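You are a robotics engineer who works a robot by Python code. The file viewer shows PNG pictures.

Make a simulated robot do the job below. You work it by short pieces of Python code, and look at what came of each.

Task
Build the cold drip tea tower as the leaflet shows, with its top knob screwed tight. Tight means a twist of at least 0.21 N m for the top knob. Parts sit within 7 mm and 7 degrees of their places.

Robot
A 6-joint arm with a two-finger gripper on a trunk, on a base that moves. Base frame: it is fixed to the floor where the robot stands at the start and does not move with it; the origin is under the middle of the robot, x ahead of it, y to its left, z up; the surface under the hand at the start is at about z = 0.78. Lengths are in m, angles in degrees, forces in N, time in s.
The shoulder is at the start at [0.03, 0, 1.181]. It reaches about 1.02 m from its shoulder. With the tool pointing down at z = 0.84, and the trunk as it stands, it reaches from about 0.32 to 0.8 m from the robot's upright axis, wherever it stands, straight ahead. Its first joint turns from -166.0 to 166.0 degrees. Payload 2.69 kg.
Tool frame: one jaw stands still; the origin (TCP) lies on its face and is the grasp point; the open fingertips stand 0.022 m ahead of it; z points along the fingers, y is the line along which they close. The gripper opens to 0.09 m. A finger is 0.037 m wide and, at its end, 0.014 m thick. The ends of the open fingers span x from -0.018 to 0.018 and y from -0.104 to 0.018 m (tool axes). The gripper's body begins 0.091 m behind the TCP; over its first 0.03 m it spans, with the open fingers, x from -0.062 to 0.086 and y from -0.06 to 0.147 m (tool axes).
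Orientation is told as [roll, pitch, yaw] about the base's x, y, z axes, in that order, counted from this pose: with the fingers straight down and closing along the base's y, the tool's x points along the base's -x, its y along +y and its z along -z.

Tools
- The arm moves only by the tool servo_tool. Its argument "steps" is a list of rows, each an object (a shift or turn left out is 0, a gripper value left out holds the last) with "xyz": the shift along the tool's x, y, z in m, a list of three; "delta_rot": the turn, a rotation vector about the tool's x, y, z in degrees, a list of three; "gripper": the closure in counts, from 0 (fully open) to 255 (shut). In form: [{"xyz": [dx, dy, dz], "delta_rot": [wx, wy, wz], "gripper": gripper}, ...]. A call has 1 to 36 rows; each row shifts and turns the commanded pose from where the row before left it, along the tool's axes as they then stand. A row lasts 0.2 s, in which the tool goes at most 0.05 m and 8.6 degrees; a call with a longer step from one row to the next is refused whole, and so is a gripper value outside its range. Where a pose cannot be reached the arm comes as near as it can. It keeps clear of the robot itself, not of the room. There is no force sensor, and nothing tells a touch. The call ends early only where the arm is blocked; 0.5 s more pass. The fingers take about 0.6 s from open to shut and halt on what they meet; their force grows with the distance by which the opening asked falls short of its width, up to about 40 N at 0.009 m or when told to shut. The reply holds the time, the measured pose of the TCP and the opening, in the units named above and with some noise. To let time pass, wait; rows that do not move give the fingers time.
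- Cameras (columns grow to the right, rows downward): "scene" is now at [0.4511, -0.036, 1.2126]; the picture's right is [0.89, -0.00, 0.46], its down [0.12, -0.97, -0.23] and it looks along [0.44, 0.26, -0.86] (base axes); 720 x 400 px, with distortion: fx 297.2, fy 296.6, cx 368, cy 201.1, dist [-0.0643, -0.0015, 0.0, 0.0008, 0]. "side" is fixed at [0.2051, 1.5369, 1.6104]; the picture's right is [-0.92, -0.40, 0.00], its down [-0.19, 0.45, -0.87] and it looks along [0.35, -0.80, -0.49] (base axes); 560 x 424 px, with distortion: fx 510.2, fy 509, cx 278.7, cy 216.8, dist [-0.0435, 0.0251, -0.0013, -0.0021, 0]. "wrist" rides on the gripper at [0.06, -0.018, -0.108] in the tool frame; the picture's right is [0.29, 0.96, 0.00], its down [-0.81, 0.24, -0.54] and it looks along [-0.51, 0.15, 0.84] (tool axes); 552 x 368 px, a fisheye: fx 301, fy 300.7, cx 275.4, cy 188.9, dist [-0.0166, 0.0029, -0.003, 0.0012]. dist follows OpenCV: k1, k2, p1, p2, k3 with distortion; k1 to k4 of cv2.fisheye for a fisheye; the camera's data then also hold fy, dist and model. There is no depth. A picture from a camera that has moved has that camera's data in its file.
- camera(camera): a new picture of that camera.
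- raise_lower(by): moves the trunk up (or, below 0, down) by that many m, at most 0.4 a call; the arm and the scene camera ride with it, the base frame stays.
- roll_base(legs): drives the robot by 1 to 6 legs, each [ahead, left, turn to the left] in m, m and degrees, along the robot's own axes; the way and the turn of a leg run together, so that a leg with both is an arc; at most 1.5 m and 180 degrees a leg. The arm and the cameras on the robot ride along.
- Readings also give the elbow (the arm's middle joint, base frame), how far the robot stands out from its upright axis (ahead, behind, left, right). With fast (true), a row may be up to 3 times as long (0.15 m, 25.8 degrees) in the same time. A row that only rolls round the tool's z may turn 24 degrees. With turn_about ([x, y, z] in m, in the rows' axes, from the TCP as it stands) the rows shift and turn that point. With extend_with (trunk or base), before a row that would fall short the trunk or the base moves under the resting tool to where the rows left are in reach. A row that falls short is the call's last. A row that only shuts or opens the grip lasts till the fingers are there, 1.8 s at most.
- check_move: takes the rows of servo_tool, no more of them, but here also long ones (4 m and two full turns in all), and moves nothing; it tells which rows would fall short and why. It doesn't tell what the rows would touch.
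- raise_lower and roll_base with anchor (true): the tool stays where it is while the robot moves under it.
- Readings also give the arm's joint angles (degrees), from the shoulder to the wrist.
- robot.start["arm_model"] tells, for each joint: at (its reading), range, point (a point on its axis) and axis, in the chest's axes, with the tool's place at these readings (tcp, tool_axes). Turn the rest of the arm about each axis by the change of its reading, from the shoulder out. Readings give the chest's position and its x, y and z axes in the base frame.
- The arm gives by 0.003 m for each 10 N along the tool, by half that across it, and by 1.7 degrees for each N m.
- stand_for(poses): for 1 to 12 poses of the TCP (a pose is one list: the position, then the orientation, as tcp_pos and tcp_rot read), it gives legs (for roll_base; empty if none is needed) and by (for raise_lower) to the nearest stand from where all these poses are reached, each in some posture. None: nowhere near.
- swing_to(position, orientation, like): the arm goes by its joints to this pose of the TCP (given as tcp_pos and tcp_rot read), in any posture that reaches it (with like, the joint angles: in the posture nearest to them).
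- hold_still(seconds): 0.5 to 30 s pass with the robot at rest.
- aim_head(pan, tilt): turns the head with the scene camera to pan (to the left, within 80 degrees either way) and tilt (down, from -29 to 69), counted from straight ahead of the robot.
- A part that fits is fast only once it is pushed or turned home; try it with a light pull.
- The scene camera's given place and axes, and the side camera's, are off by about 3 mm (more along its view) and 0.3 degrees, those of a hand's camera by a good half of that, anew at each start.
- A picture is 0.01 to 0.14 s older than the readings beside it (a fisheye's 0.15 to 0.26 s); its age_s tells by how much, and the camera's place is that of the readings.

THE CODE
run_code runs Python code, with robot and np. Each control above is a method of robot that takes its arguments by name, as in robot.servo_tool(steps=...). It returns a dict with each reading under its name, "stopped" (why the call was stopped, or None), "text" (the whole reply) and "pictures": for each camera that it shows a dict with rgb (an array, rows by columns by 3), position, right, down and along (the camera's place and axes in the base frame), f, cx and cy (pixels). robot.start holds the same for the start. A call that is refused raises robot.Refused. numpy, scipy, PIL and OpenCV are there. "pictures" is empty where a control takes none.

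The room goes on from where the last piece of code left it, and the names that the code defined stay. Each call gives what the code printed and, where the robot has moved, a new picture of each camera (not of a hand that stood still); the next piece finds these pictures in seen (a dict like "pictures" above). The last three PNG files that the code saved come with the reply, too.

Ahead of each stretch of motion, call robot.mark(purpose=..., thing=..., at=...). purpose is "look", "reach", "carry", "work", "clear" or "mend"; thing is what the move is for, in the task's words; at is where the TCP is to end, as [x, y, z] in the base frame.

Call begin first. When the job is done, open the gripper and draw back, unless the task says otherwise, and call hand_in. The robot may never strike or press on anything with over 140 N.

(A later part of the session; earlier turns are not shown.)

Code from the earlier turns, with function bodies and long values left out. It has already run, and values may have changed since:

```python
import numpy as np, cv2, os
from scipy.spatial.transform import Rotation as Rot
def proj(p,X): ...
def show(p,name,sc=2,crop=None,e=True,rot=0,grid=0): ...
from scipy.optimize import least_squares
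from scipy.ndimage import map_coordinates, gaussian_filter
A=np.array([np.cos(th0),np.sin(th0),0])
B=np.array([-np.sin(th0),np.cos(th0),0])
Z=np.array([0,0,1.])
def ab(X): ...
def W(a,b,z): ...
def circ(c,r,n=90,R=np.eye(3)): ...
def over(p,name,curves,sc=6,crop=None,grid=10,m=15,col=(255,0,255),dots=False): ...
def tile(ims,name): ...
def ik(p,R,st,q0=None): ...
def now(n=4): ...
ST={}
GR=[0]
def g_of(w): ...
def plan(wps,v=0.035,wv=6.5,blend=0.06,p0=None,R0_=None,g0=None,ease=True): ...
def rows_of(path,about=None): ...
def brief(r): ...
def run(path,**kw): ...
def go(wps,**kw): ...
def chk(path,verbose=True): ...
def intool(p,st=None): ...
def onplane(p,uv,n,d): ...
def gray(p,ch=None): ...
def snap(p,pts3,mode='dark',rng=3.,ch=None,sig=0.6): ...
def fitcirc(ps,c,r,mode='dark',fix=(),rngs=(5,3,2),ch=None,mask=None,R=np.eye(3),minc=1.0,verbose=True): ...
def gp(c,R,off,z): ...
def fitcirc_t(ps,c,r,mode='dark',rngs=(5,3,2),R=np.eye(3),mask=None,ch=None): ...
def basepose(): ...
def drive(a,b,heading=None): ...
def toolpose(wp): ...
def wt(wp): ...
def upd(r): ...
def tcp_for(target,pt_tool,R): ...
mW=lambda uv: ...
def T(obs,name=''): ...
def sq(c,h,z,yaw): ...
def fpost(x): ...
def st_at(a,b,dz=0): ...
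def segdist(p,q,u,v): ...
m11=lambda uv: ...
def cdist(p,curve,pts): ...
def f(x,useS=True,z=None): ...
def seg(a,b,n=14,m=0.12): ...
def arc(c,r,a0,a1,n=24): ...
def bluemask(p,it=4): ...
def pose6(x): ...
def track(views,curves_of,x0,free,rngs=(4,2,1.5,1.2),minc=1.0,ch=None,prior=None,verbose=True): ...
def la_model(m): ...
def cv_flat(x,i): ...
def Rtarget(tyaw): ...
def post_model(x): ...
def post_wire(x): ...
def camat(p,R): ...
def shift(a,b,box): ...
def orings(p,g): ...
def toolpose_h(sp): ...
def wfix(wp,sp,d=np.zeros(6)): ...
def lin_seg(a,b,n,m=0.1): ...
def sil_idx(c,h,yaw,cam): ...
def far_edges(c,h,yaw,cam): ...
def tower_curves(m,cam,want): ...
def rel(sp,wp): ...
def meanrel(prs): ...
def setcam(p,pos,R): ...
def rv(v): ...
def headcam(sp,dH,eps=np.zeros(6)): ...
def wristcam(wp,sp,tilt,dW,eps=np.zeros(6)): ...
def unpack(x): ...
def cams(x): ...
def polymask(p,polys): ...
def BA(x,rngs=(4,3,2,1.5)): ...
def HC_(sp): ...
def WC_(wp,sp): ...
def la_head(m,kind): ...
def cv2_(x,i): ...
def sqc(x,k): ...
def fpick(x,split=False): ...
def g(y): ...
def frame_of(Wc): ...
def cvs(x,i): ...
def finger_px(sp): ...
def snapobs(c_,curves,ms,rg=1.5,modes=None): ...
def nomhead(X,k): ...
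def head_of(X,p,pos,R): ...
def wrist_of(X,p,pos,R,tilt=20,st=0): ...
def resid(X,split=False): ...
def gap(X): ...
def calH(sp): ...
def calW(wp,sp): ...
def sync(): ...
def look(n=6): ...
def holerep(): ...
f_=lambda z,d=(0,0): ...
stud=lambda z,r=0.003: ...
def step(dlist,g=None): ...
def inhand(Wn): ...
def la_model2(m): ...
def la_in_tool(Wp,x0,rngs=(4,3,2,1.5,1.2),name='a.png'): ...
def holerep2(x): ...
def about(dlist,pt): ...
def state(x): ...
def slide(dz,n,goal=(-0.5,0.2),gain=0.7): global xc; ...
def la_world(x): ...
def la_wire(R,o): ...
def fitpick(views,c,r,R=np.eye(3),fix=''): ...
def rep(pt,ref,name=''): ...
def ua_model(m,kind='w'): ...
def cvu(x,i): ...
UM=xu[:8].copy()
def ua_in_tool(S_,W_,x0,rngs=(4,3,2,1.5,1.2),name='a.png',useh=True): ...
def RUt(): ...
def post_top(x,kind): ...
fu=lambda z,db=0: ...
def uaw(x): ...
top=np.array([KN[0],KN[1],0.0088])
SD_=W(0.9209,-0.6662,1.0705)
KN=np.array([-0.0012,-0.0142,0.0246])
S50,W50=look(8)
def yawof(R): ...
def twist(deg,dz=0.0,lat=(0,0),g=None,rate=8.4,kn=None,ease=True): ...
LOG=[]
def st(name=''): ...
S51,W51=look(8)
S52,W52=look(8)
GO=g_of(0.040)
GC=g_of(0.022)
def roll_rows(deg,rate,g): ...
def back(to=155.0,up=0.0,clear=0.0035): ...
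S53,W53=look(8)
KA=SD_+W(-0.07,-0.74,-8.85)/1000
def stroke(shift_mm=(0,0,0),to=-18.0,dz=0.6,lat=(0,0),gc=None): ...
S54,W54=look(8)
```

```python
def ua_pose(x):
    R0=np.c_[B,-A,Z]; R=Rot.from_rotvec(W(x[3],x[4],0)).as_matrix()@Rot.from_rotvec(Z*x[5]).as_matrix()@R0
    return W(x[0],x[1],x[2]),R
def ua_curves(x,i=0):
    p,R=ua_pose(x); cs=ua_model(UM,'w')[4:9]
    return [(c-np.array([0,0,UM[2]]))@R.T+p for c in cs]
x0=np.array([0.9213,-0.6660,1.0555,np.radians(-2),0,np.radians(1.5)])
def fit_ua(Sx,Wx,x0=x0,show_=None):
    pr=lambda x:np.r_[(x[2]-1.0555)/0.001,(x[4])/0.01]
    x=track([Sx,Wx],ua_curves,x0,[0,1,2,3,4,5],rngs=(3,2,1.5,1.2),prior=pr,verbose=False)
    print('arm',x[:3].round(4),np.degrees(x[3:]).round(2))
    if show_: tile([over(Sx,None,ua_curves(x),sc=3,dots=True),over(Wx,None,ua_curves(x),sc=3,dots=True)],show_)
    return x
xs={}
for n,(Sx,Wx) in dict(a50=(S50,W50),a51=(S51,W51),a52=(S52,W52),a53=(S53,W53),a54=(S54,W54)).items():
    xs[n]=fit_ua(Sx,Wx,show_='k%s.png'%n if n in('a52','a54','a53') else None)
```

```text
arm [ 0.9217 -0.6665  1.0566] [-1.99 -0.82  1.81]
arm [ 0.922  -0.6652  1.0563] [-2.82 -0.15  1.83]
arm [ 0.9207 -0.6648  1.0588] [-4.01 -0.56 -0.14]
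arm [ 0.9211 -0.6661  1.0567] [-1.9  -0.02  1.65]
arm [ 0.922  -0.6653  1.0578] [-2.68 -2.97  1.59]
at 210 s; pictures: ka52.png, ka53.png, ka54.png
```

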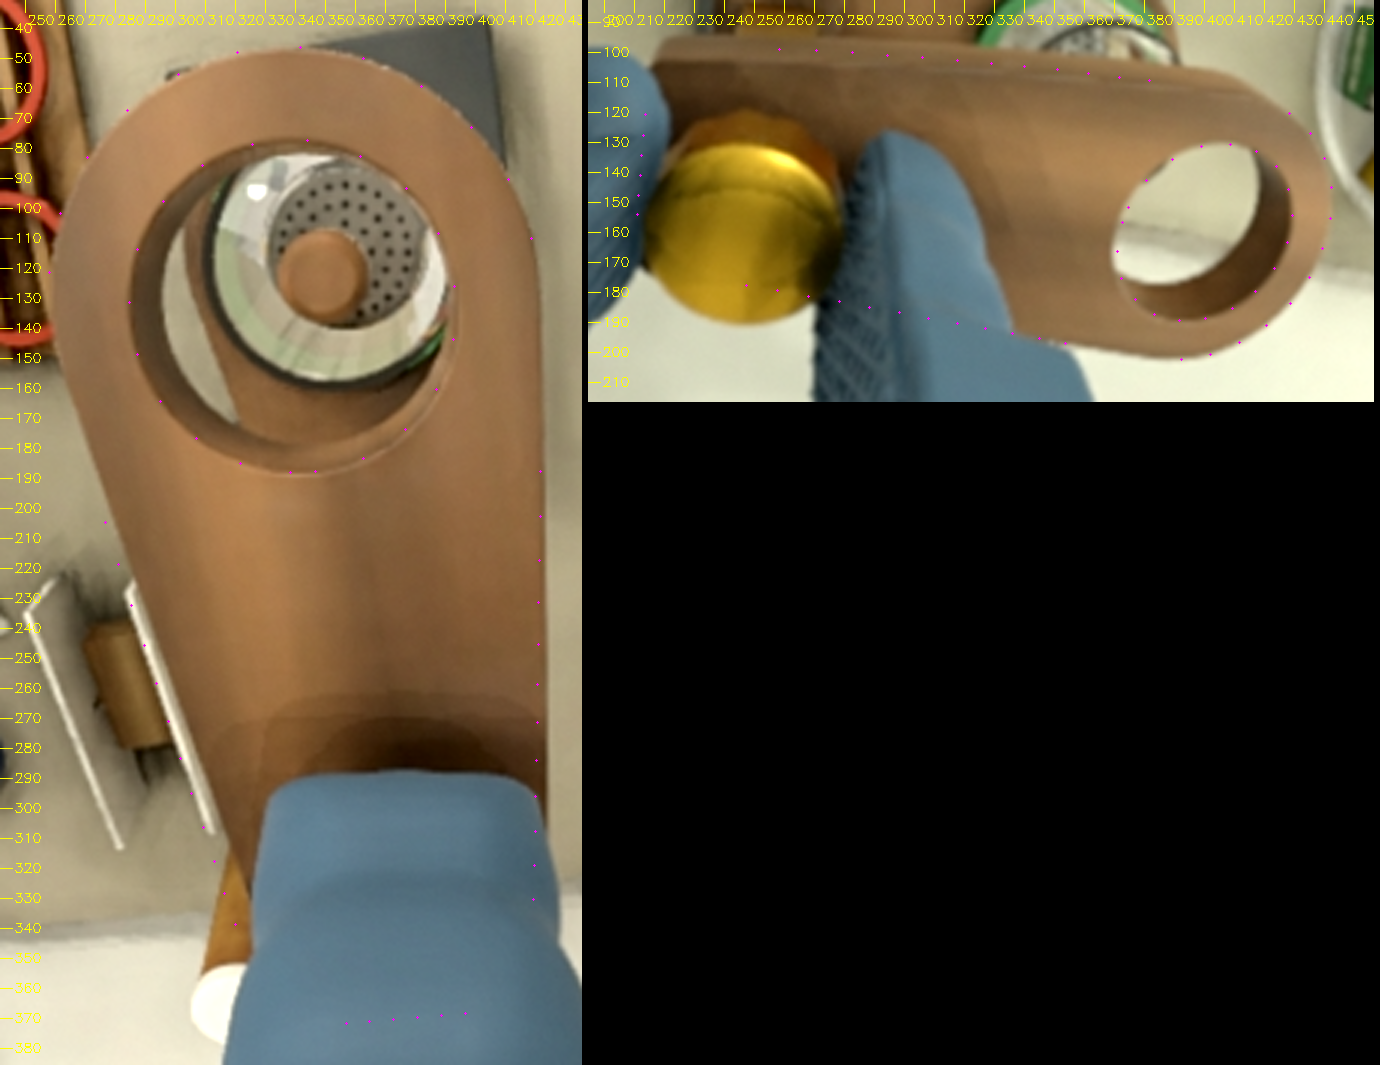

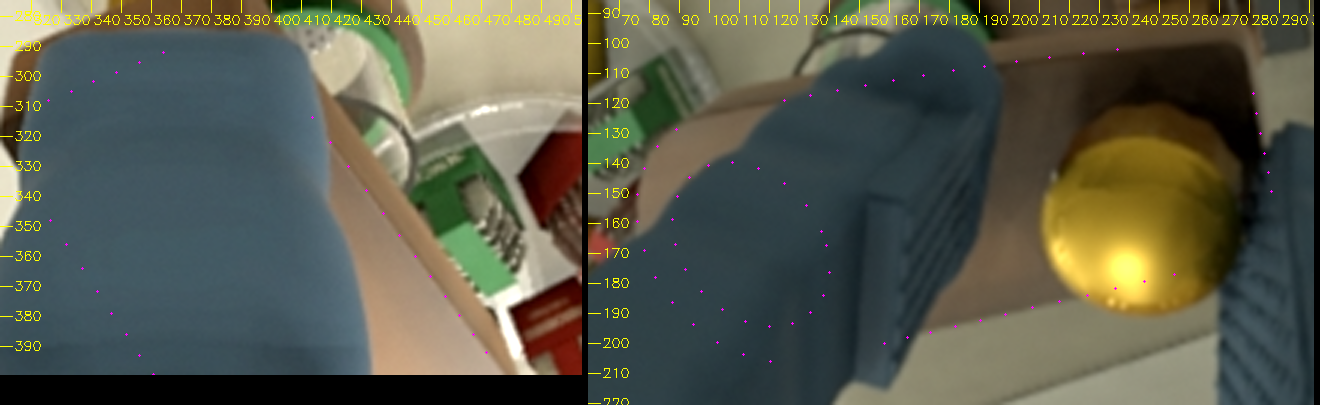

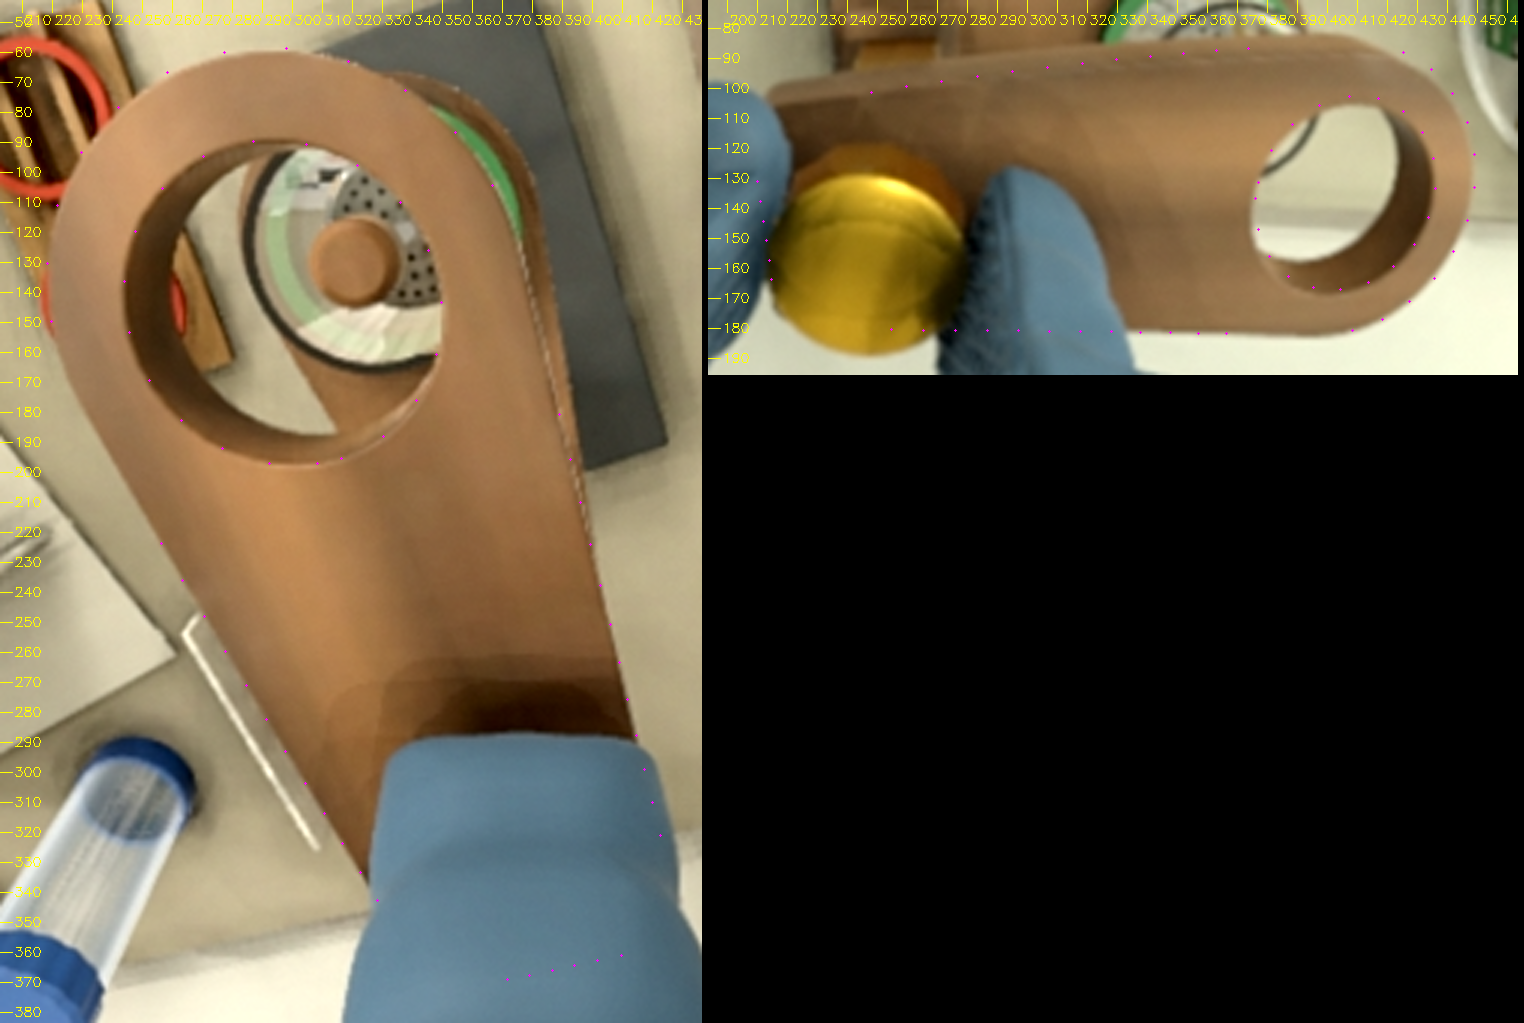

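```python
def knobfit(Wx,stx=None,c0=None,fixz=None,name=None):
    wi=intool(Wx,stx); x=np.array([-0.0012,-0.0143,0.0088] if c0 is None else c0,float); m=bluemask(Wx); m=cv2.dilate(m.astype(np.uint8),np.ones((5,5)))>0
    g=Wx['rgb'].astype(np.float32); 
    for rg in (4,2,1.5):
        uv,n,ok,cn=snap(wi,circ(x,0.015,120),'edge',rg,None); ok&=cn>1.0
        ui=np.round(uv).astype(int); ok&=~m[ui[:,1],ui[:,0]]
        fr=[0,1] if fixz is not None else [0,1,2]
        if fixz is not None: x[2]=fixz
        def f(y):
            xx=x.copy(); xx[fr]=y; return ((proj(wi,circ(xx,0.015,120))-uv)*n).sum(1)[ok]
        o=least_squares(f,x[fr],loss='cauchy',f_scale=0.3,x_scale=0.001); x[fr]=o.x
    if name: over(wi,name,[circ(x,0.015)],sc=7,m=25,dots=True)
    return x,len(o.fun),np.median(abs(o.fun))
def pose_of(Wx):
    return toolpose(Wx)
for n in (44,48,49,50,51,52,53,54):
    Wx=globals()['W%d'%n]; s=pose_of(Wx); x,k,e=knobfit(Wx,s)
    print(n,(x*1000).round(2),k,e.round(2),'world',(ab(s['p']+s['R']@x-SD_)*1000).round(2))
```

```text
44 [ -1.3  -14.1    9.17] 58 0.19 world [-303.43  764.76 -275.36]
48 [ -1.45 -14.01   9.57] 55 0.14 world [ 0.68 -0.52 14.84]
49 [  0.07 -14.1    6.75] 59 0.21 world [ 1.23 -1.37  9.64]
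50 [ -1.48 -13.98   9.14] 61 0.19 world [-0.41 -0.82  7.22]
51 [ -0.81 -14.36   7.55] 66 0.21 world [0.78 0.49 8.5 ]
52 [ -1.29 -14.24   8.7 ] 67 0.1 world [2.61 0.28 7.04]
53 [ -2.04 -15.     9.5 ] 78 0.15 world [-0.9  -0.38  7.47]
54 [ -0.66 -14.38   9.1 ] 65 0.1 world [ 1.07 -0.02  6.89]
at 210 s; pictures: none, as the robot has not moved
```

```python
GO=g_of(0.041); GL=g_of(0.026)
def regrip(to=155.0,corr=(0,0,0),clear=0.0045,gc=None,up=0.0):
    gc=GL if gc is None else gc
    y=yawof(ST['R'])
    rows=[dict(gripper=GO),dict(xyz=[0,clear,-up/1000],gripper=GO)]+roll_rows(to-y,8.5,GO)
    rows+=[dict(xyz=[corr[0]/1000,-clear+corr[1]/1000,(corr[2]+up)/1000],gripper=g_of(0.035)),dict(gripper=gc)]
    r=upd(robot.servo_tool(steps=rows,turn_about=[float(KN[0]),float(KN[1]-clear),float(KN[2])])); GR[0]=gc
    brief(r); return r
def turn(to,dz=0.0,lat=(0,0),rate=8.5):
    y=yawof(ST['R']); rr=roll_rows(to-y,rate,GR[0]); tot=sum(x['delta_rot'][2] for x in rr); R=ST['R'].copy()
    for x in rr:
        f=x['delta_rot'][2]/tot
        x['xyz']=(R.T@(W(lat[0],lat[1],0)*f/1000)+np.array([0,0,dz*f/1000])).tolist()
        R=R@Rot.from_rotvec(np.radians(x['delta_rot'])).as_matrix()
    r=upd(robot.servo_tool(steps=rr,turn_about=[float(v) for v in KN])); brief(r); print('  yaw lag',round(yawof(ST['R'])-to,2)); return r
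def kf(name):
    Sx,Wx=look(8); x,k,e=knobfit(Wx); print(name,'knob top in tool',(x*1000).round(2),k,e.round(2),'world',(ab(ST['p']+ST['R']@x-SD_)*1000).round(2)); return Sx,Wx
r=regrip(155.5,corr=(0,0,1.2)); st('grip3'); S55,W55=kf('g3')
print('base shift px',shift(S50,S55,(305,115,460,260)),shift(S50,S55,(460,140,540,270)))
ok=abs(LOG[-1][2][0])<2 and abs(LOG[-1][2][1]+0.7)<2 and 0.027<ST['grip_width']<0.031
if ok:
    r=turn(-18,dz=0.9); st('end3'); S56,W56=kf('e3')
a=over(intool(W55,pose_of(W55)),None,[circ(top,0.015),circ(KN,0.015)],sc=6,m=25,dots=True)
b=over(intool(W56,pose_of(W56)),None,[circ(top,0.015),circ(KN,0.015)],sc=6,m=25,dots=True) if ok else a
tile([a,b],'k.png')
```

```text
t 216.0 abz [ 0.9157 -0.6803  1.0848] rpy [0.2, -0.2, 165.8] w 0.0287 q [1.9, 48.5, 0.0, 62.1, -0.1, 69.4, -169.6] stopped None
grip3 yaw 155.45 knob-stud [ -0.47  -0.77 -10.39] tilt [0.12 0.25] w 0.0287 q6 -169.6 read-true [-0.1  0.  -0.3]
g3 knob top in tool [ -1.03 -14.27   7.61] 53 0.11 world [-0.25 -0.7   6.59]
base shift px [-0.8162  2.0997] [-0.7829  3.9471]
t 220.9 abz [ 0.9254 -0.6522  1.0844] rpy [-0.1, -0.2, -7.7] w 0.0287 q [-0.4, 48.5, 0.0, 62.0, -0.2, 69.0, 6.4] stopped None
  yaw lag -0.14
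end3 yaw -18.14 knob-stud [  1.22   0.11 -10.7 ] tilt [-0.01  0.02] w 0.0287 q6 6.4 read-true [ 0.3 -0.8  0. ]
e3 knob top in tool [ -1.16 -14.35   7.54] 66 0.1 world [ 1.13 -0.01  6.36]
at 221 s; pictures: scene, wrist, side, k.png
```

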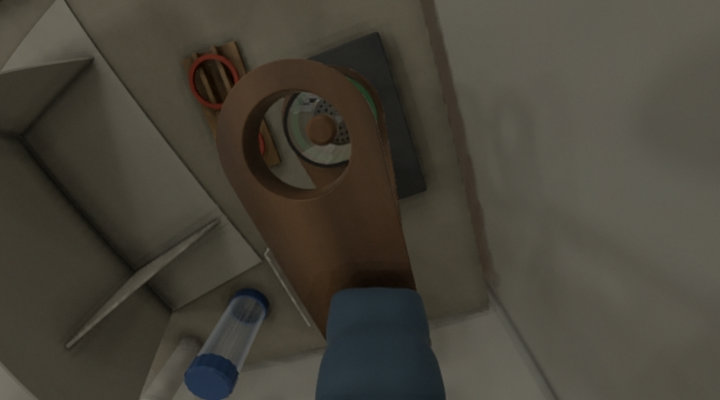

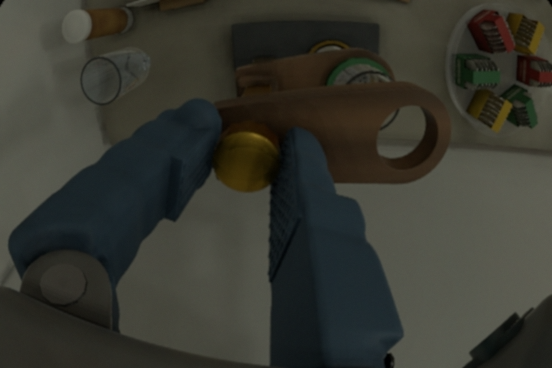

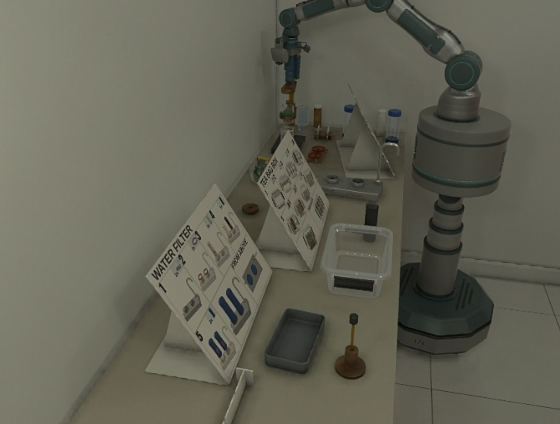

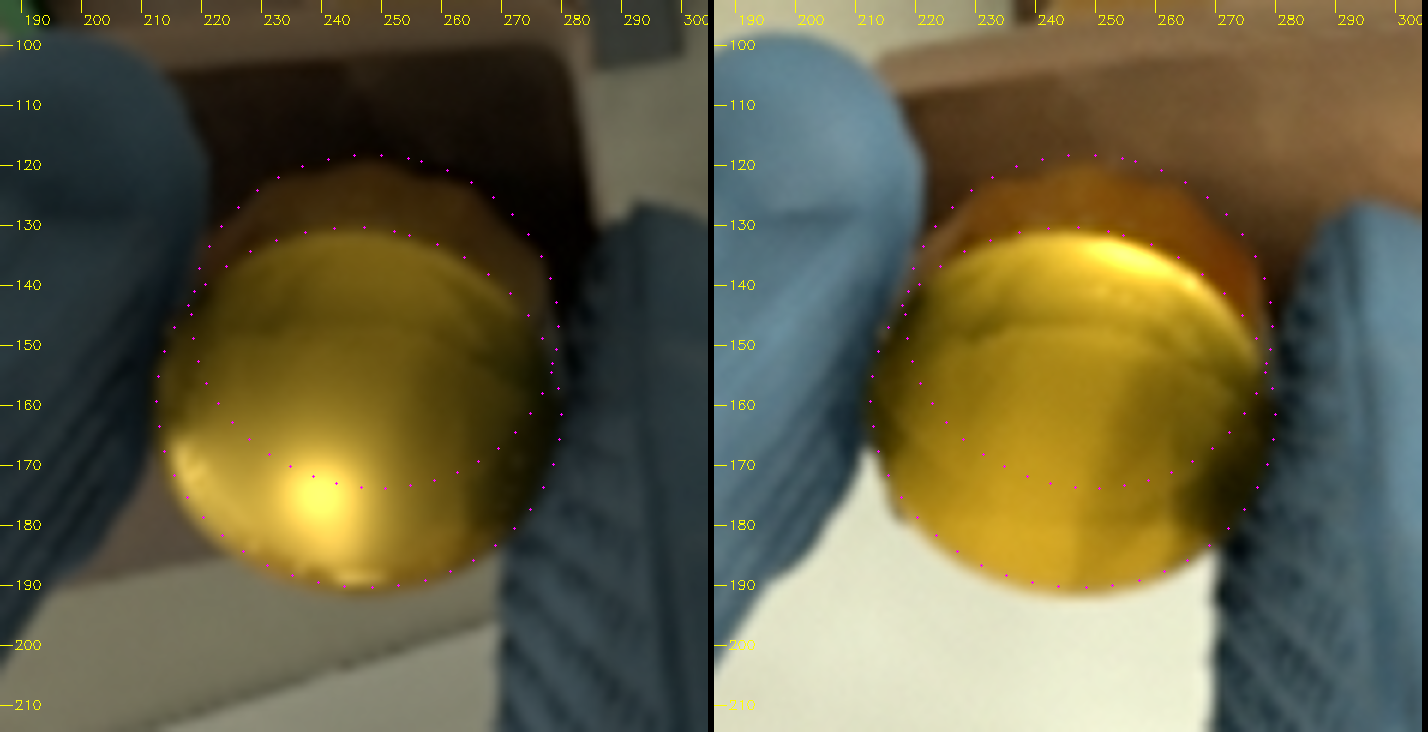

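```python
z0=ST['p'][2]
r=upd(robot.servo_tool(steps=[dict(xyz=[0,0,-0.0015],gripper=GR[0]),dict(xyz=[0,0,-0.0015],gripper=GR[0])])); brief(r)
print('rose',(ST['p'][2]-z0)*1000); st('pull'); S57,W57=kf('pull')
print('arm shift px',shift(S56,S57,(215,55,390,210)),'base',shift(S56,S57,(385,30,440,200)),'rack',shift(S56,S57,(175,35,235,115)))
tile([show(W56,None,6,(190,80,330,210)),show(W57,None,6,(190,80,330,210))],'k.png')
```

```text
t 221.5 abz [ 0.9246 -0.6527  1.0843] rpy [-0.1, 0.0, -7.7] w 0.0287 q [-0.4, 48.4, 0.0, 62.1, -0.1, 69.2, 6.4] stopped None
rose -0.07750543420681488
pull yaw -18.18 knob-stud [  0.38  -0.31 -10.8 ] tilt [ 0.15 -0.09] w 0.0287 q6 6.4 read-true [ 0.4 -0.8 -0. ]
pull knob top in tool [ -1.2  -14.36   7.56] 68 0.1 world [ 0.38 -0.49  6.24]
arm shift px [1.0748 0.293 ] base [-0.1165  0.3537] rack [0.4546 0.5006]
at 221 s; pictures: scene, wrist, side, k.png
```

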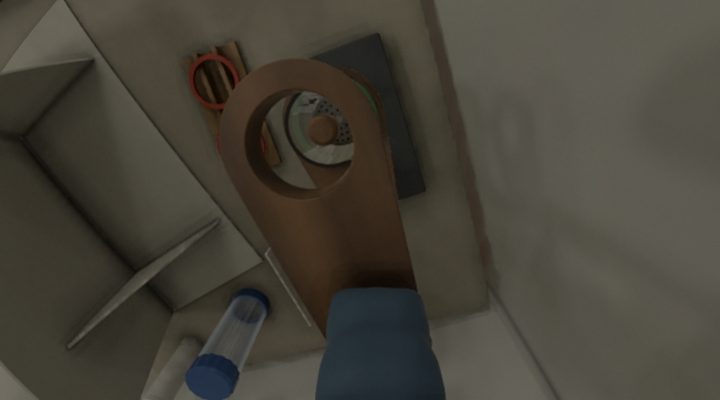

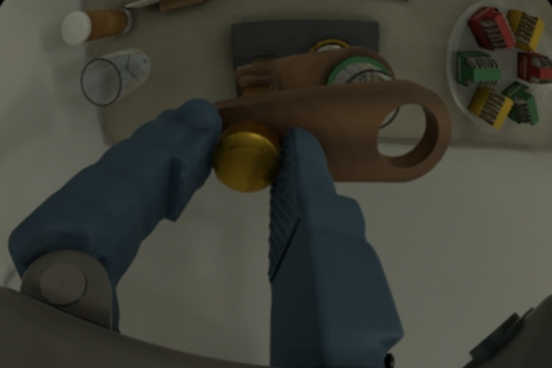

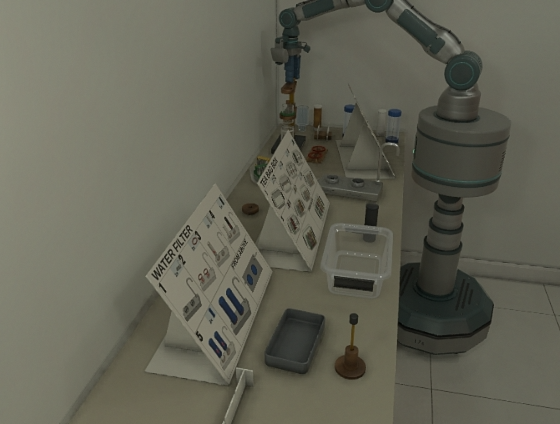

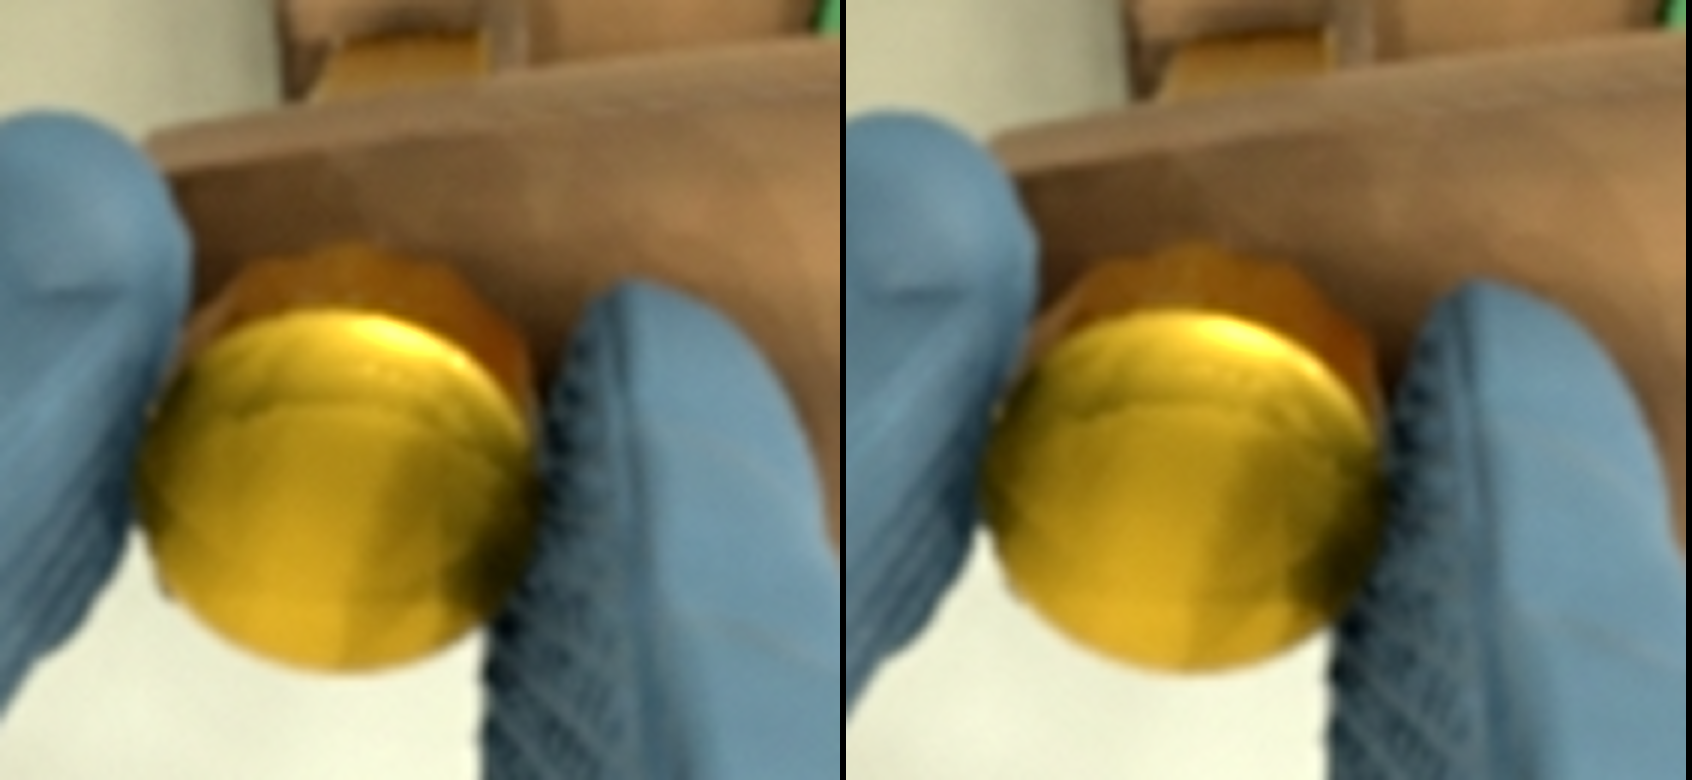

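```python
def flute(Wx,x):
    wi=intool(Wx,pose_of(Wx)); th=np.radians(np.arange(-48,49,2.0)); c=np.array([x[0],x[1],x[2]+0.0158])
    g=gaussian_filter(Wx['rgb'].astype(np.float32)@np.array([1,0.3,-1.3],np.float32),0.6)
    rr=np.arange(0.0125,0.0175,0.00005); out=[]
    for t in th:
        uv=proj(wi,c+np.c_[rr*np.cos(t),rr*np.sin(t),0*rr]); v=map_coordinates(g,[uv[:,1],uv[:,0]],order=3); d=-np.gradient(v); out.append(rr[d.argmax()])
    out=np.array(out); M=np.c_[np.cos(12*th),np.sin(12*th),np.ones_like(th),th,th**2]
    o=least_squares(lambda k:(M@k-out)*1000,np.r_[0,0,0.0145,0,0],loss='cauchy',f_scale=0.15,x_scale=0.001); k=o.x
    return round(float(np.degrees(np.arctan2(k[1],k[0]))/12),1),round(float(np.hypot(k[0],k[1])*1000),2)
for n in (48,50,51,52,53,54,55,56,57):
    Wx=globals()['W%d'%n]; x,_,_=knobfit(Wx,pose_of(Wx)); print(n,flute(Wx,x))
```

```text
48 (13.3, 0.27)
50 (12.6, 0.29)
51 (13.8, 0.27)
52 (14.0, 0.32)
53 (-5.1, 0.24)
54 (-3.8, 0.25)
55 (-14.6, 0.33)
56 (-14.9, 0.31)
57 (-14.2, 0.31)
at 221 s; pictures: none, as the robot has not moved
```

```python
GL=g_of(0.0268); PIC={}
def meas(name):
    st(name); Sx,Wx=look(6); x,k,e=knobfit(Wx); ph=flute(Wx,x); wz=(ab(ST['p']+ST['R']@x-SD_)*1000).round(2)
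    PIC[name]=(Sx,Wx,x,ph,wz); print('   knob top in tool',(x*1000).round(2),'world',wz,'flute',ph); return ph[0]
def dph(a,b): return (a-b+15)%30-15
def cycle(n,corr=(0,0,0),parts=(70,-18),dz=0.45,gc=None):
    regrip(155.5,corr=corr,gc=gc); p0=meas('g%d'%n)
    if not(0.027<ST['grip_width']<0.0305) or ST['stopped']: return False
    for k,to in enumerate(parts):
        turn(to,dz=dz/len(parts)); lag=yawof(ST['R'])-to; p=meas('t%d_%d'%(n,k))
        if ST['stopped'] or lag>0.4 or abs(dph(p,p0))>4: print('RESISTANCE',lag,dph(p,p0)); return False
    return True
ok=cycle(4,corr=(0,0,2.4))
if ok: ok=cycle(5)
```

```text
t 227.4 abz [ 0.9153 -0.6821  1.0858] rpy [0.0, -0.2, 166.4] w 0.0292 q [2.1, 48.5, 0.0, 61.9, 0.0, 69.5, -170.2] stopped None
g4 yaw 155.88 knob-stud [-0.96 -2.52 -9.37] tilt [0.05 0.06] w 0.0292 q6 -170.2 read-true [0.7 0.3 0.1]
   knob top in tool [ -3.13 -14.48   9.87] world [-2.59 -1.46  5.36] flute (11.0, 0.29)
t 230.2 abz [ 0.9053 -0.6632  1.0851] rpy [0.2, 0.3, 80.5] w 0.0287 q [0.8, 46.3, 0.0, 66.2, -0.3, 67.4, -82.9] stopped None
  yaw lag 0.03
t4_0 yaw 70.03 knob-stud [ -1.99  -0.89 -10.1 ] tilt [0.41 0.33] w 0.0287 q6 -82.9 read-true [-0.8 -0.3 -0.4]
   knob top in tool [ -1.77 -14.49   7.42] world [-1.4  -0.35  7.08] flute (13.5, 0.27)
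t 233.2 abz [ 0.9245 -0.6527  1.0846] rpy [0.0, 0.0, -7.6] w 0.0291 q [-0.3, 48.7, 0.0, 61.6, -0.1, 69.4, 6.3] stopped None
  yaw lag -0.18
t4_1 yaw -18.18 knob-stud [  0.23  -0.3  -10.49] tilt [ 0.1  -0.13] w 0.0291 q6 6.3 read-true [-0.4 -1.1 -0.4]
   knob top in tool [ -1.48 -14.52   8.77] world [ 0.43 -0.73  5.34] flute (13.7, 0.33)
t 239.0 abz [ 0.915  -0.682   1.0851] rpy [-0.1, -0.4, 166.3] w 0.0291 q [2.1, 48.6, 0.0, 61.8, 0.0, 69.7, -170.2] stopped None
g5 yaw 155.78 knob-stud [ -1.26  -2.38 -10.01] tilt [0.22 0.02] w 0.0291 q6 -170.2 read-true [-0.4 -0.2 -0.3]
   knob top in tool [ -3.53 -14.58  11.42] world [-3.18 -1.07  3.18] flute (9.8, 0.29)
t 241.8 abz [ 0.9054 -0.6631  1.0846] rpy [0.2, 0.1, 80.4] w 0.0291 q [0.8, 46.3, 0.0, 66.3, 0.0, 67.4, -82.8] stopped None
  yaw lag -0.2
t5_0 yaw 69.8 knob-stud [ -1.92  -0.67 -10.58] tilt [0.36 0.02] w 0.0291 q6 -82.8 read-true [ 0.6 -1.9  0.6]
   knob top in tool [ -1.92 -14.8    7.8 ] world [-1.   -0.2   6.21] flute (10.0, 0.28)
t 244.7 abz [ 0.9243 -0.6527  1.0842] rpy [0.0, 0.3, -7.7] w 0.0291 q [-0.3, 48.9, 0.0, 61.4, 0.0, 69.8, 6.2] stopped None
  yaw lag -0.14
t5_1 yaw -18.14 knob-stud [  0.    -0.2  -10.99] tilt [ 0.39 -0.29] w 0.0291 q6 6.2 read-true [-0.7 -0.4 -0.9]
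   knob top in tool [ -1.84 -14.56   8.99] world [ 0.61 -0.82  4.62] flute (9.5, 0.32)
at 245 s; pictures: scene, wrist, side
```

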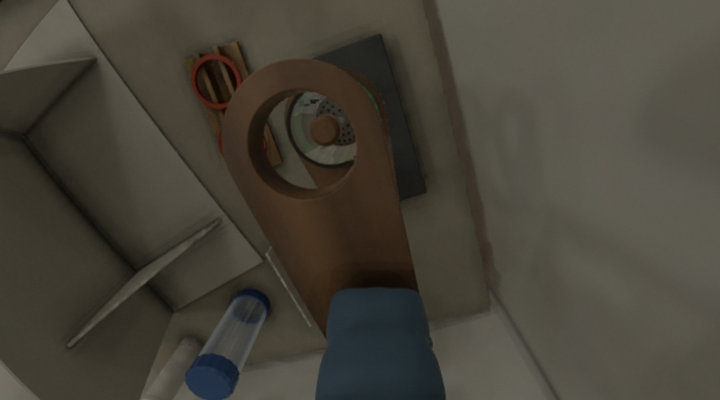

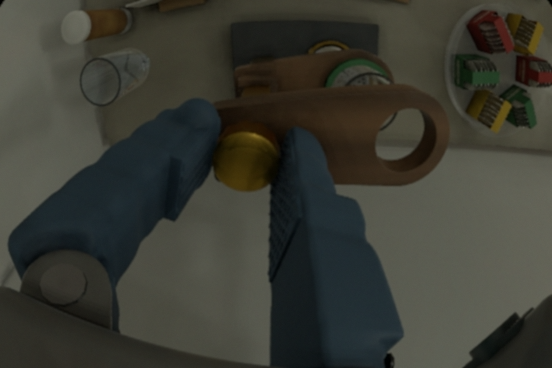

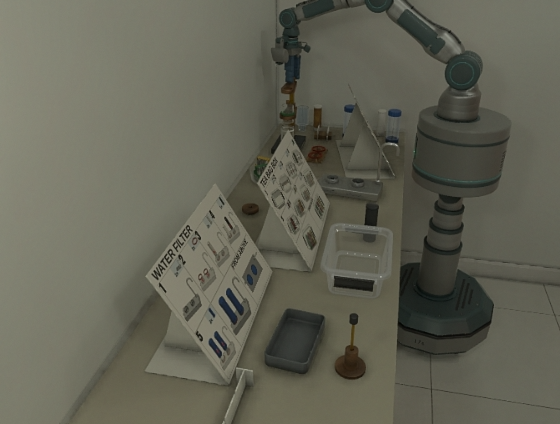

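```python
def ortho(p,a0,a1,b0,b1,z,res=0.001):
    aa,bb=np.meshgrid(np.arange(a1,a0,-res),np.arange(b1,b0,-res),indexing='ij')
    X=aa[...,None]*A+bb[...,None]*B+z*Z; uv=proj(p,X.reshape(-1,3)).reshape(*aa.shape,2).astype(np.float32)
    return cv2.remap(p['rgb'].astype(np.float32),uv[...,0],uv[...,1],cv2.INTER_CUBIC)
def oshow(ps,name,box=(0.75,1.02,-0.76,-0.48),z=0.793,sc=3):
    tile([show(ortho(p,*box,z),None,sc) for p in ps],name)
oshow([S50,PIC['g5'][0]],'k.png'); oshow([S51,PIC['t5_0'][0]],'k2.png')
def oshift(p,q,box,z):
    a=ortho(p,*box,z,0.0005).mean(2); b=ortho(q,*box,z,0.0005).mean(2); M=np.eye(2,3,dtype=np.float32)
    cv2.findTransformECC(a,b,M,cv2.MOTION_TRANSLATION,(3,100,1e-6),None,3); return (-M[1,2]*0.5).round(2),(-M[0,2]*0.5).round(2)
for p,q in [(S50,PIC['g5'][0]),(S51,PIC['t5_0'][0]),(S50,S55)]:
    print('base corner',oshift(p,q,(0.85,0.895,-0.73,-0.68),0.793),'corner2',oshift(p,q,(0.85,0.89,-0.56,-0.51),0.793),'rack',oshift(p,q,(0.76,0.84,-0.66,-0.52),0.793))
```

```text
base corner (np.float32(-2.65), np.float32(-0.31)) corner2 (np.float32(-0.47), np.float32(-0.01)) rack (np.float32(-0.04), np.float32(0.01))
base corner (np.float32(-2.55), np.float32(0.56)) corner2 (np.float32(-0.19), np.float32(0.51)) rack (np.float32(-0.12), np.float32(0.23))
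base corner (np.float32(0.05), np.float32(-0.18)) corner2 (np.float32(-0.13), np.float32(0.04)) rack (np.float32(-0.05), np.float32(0.11))
at 245 s; pictures: k.png, k2.png
```

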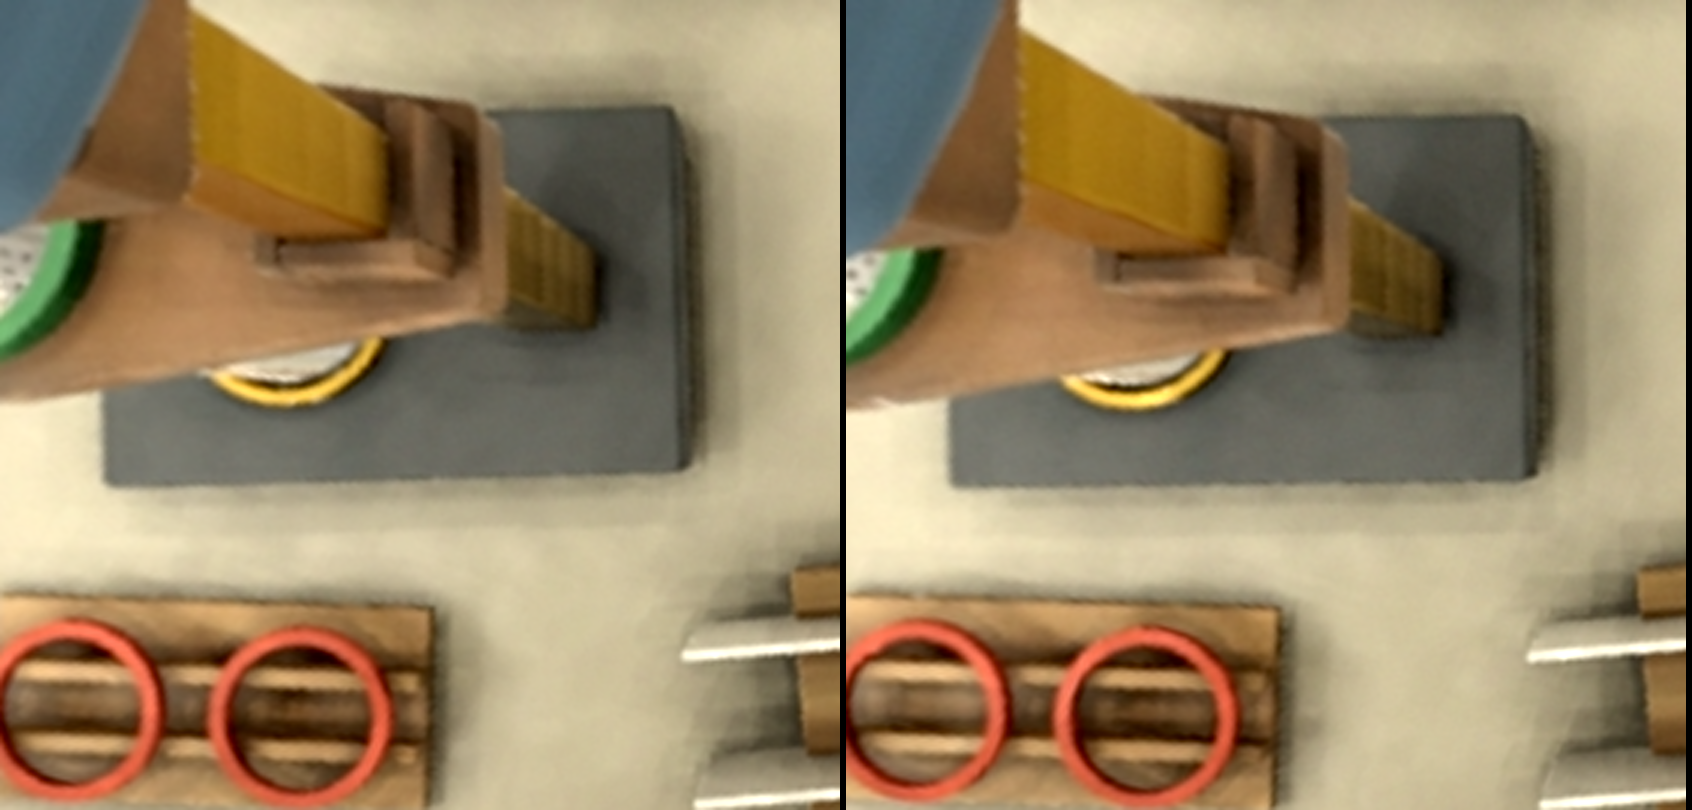

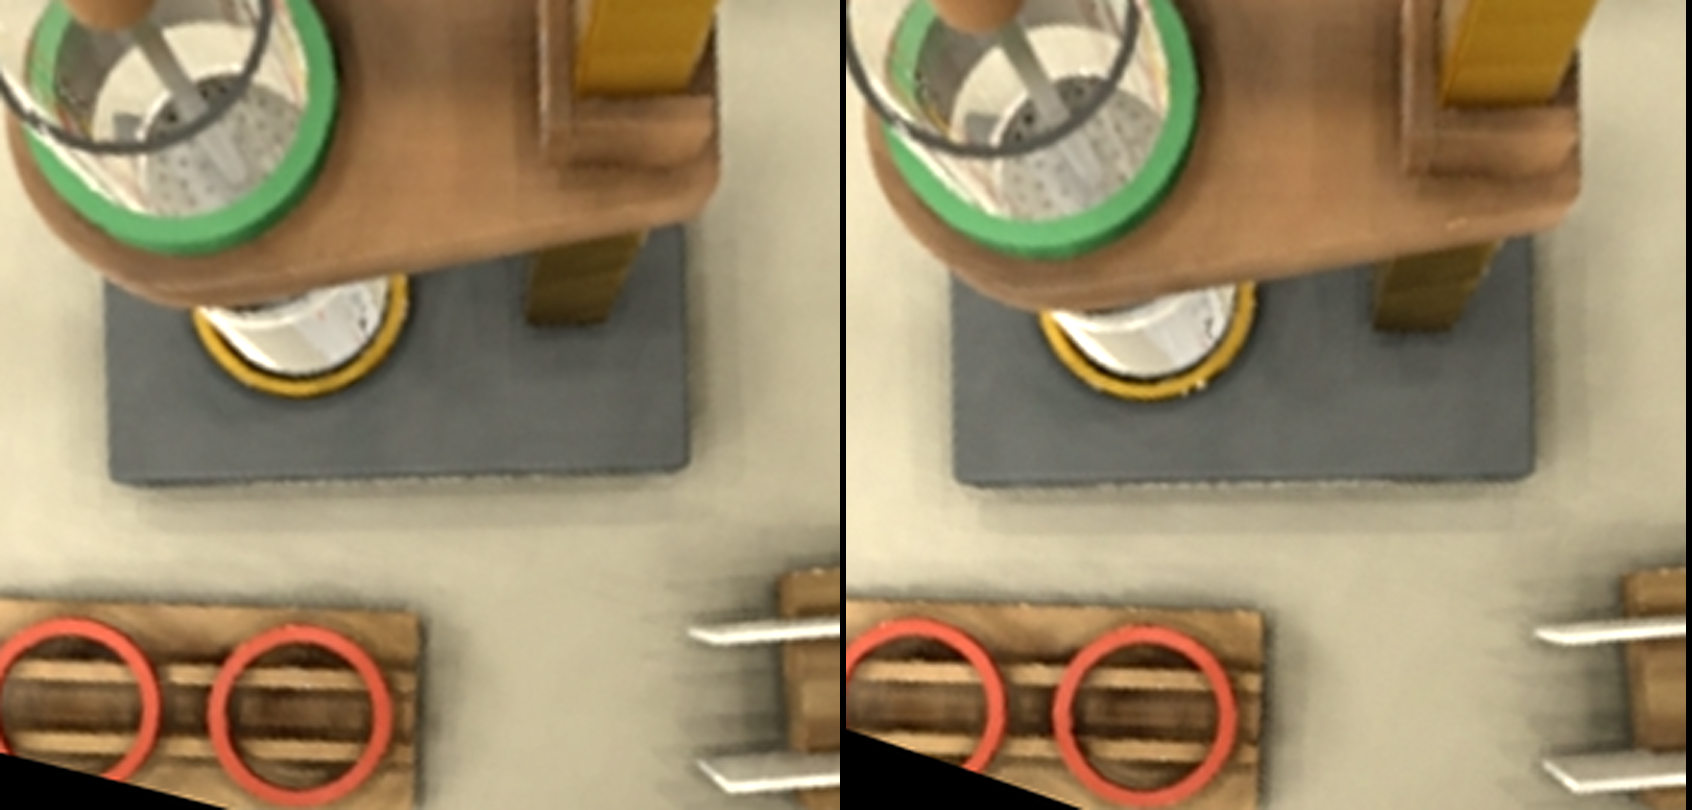

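```python
ok=cycle(6,corr=(-1.0,0,0.3),dz=0.9)
if ok: ok=cycle(7,corr=(0,0,0),dz=0.8,parts=(100,40,-18))
p,q=PIC['g5'][0],PIC['g7'][0] if 'g7' in PIC else PIC['g6'][0]
print('base corner',oshift(p,q,(0.85,0.895,-0.73,-0.68),0.793),'corner2',oshift(p,q,(0.85,0.89,-0.56,-0.51),0.793),'rack',oshift(p,q,(0.76,0.84,-0.66,-0.52),0.793))
k=list(PIC)[-1]
tile([show(W56,None,6,(190,80,330,210)),show(PIC[k][1],None,6,(190,80,330,210))],'k.png')
```

```text
t 250.5 abz [ 0.9143 -0.6818  1.085 ] rpy [0.0, -0.3, 166.3] w 0.0291 q [2.1, 48.3, 0.0, 62.4, 0.0, 69.4, -170.1] stopped None
g6 yaw 155.81 knob-stud [ -1.91  -2.17 -10.09] tilt [0.14 0.11] w 0.0291 q6 -170.1 read-true [0.4 0.7 0.9]
   knob top in tool [ -3.48 -14.73  13.71] world [-3.75 -0.73  0.8 ] flute (4.0, 0.29)
t 253.5 abz [ 0.9054 -0.6625  1.0843] rpy [0.0, 0.1, 80.2] w 0.0291 q [0.8, 46.0, 0.0, 66.9, 0.0, 66.9, -82.7] stopped None
  yaw lag -0.3
t6_0 yaw 69.7 knob-stud [ -1.87  -0.18 -10.79] tilt [0.13 0.09] w 0.0291 q6 -82.7 read-true [ 0.4  0.2 -0.1]
   knob top in tool [ -1.4  -14.87   8.4 ] world [-1.14 -0.2   5.41] flute (4.1, 0.25)
t 256.2 abz [ 0.9242 -0.6525  1.0842] rpy [0.2, 0.1, -7.3] w 0.0291 q [-0.3, 48.6, 0.0, 61.9, 0.2, 69.3, 5.8] stopped None
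  yaw lag 0.2
t6_1 yaw -17.8 knob-stud [ -0.01  -0.07 -11.03] tilt [ 0.19 -0.37] w 0.0291 q6 5.8 read-true [-0.   0.5  0.4]
   knob top in tool [ -1.97 -14.61   9.82] world [ 0.65 -0.79  3.74] flute (2.5, 0.31)
t 262.0 abz [ 0.9145 -0.6817  1.0844] rpy [0.1, -0.3, 166.0] w 0.0291 q [2.0, 48.6, 0.0, 62.0, -0.2, 69.6, -169.6] stopped None
g7 yaw 155.48 knob-stud [ -1.76  -2.21 -10.74] tilt [0.34 0.25] w 0.0291 q6 -169.6 read-true [-0.1 -0.2  0.3]
   knob top in tool [ -2.21 -14.42  10.09] world [-2.5  -1.52  3.77] flute (-5.2, 0.24)
t 264.2 abz [ 0.9051 -0.6709  1.0843] rpy [0.3, -0.1, 110.3] w 0.0291 q [1.4, 46.4, 0.0, 66.2, -0.1, 67.5, -113.4] stopped None
  yaw lag -0.19
t7_0 yaw 99.81 knob-stud [ -2.17  -1.16 -10.89] tilt [0.31 0.15] w 0.0291 q6 -113.4 read-true [ 0.5 -1.   0.1]
   knob top in tool [ -1.58 -14.53   8.56] world [-1.83 -0.68  5.15] flute (-5.7, 0.27)
t 266.2 abz [ 0.9098 -0.656   1.0844] rpy [0.3, 0.4, 50.7] w 0.0291 q [0.2, 46.7, 0.0, 65.6, -0.1, 67.8, -52.6] stopped None
  yaw lag 0.21
t7_1 yaw 40.21 knob-stud [ -1.28   0.13 -10.76] tilt [0.54 0.05] w 0.0291 q6 -52.6 read-true [ 0.4 -0.2 -1.2]
   knob top in tool [ -1.26 -14.43   8.73] world [-0.94  0.01  5.11] flute (-6.7, 0.32)
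t 268.2 abz [ 0.9233 -0.6525  1.0843] rpy [0.0, 0.3, -7.5] w 0.0291 q [-0.4, 48.5, 0.0, 62.0, -0.1, 69.5, 6.2] stopped None
  yaw lag 0.01
t7_2 yaw -17.99 knob-stud [ -1.    -0.06 -10.78] tilt [ 0.4  -0.15] w 0.0291 q6 6.2 read-true [ 0.1 -0.6 -0.2]
   knob top in tool [ -2.21 -14.62  10.62] world [-0.07 -0.82  3.19] flute (-6.9, 0.34)
base corner (np.float32(0.05), np.float32(0.0)) corner2 (np.float32(-0.06), np.float32(-0.06)) rack (np.float32(-0.19), np.float32(-0.07))
at 268 s; pictures: scene, wrist, side, k.png
```

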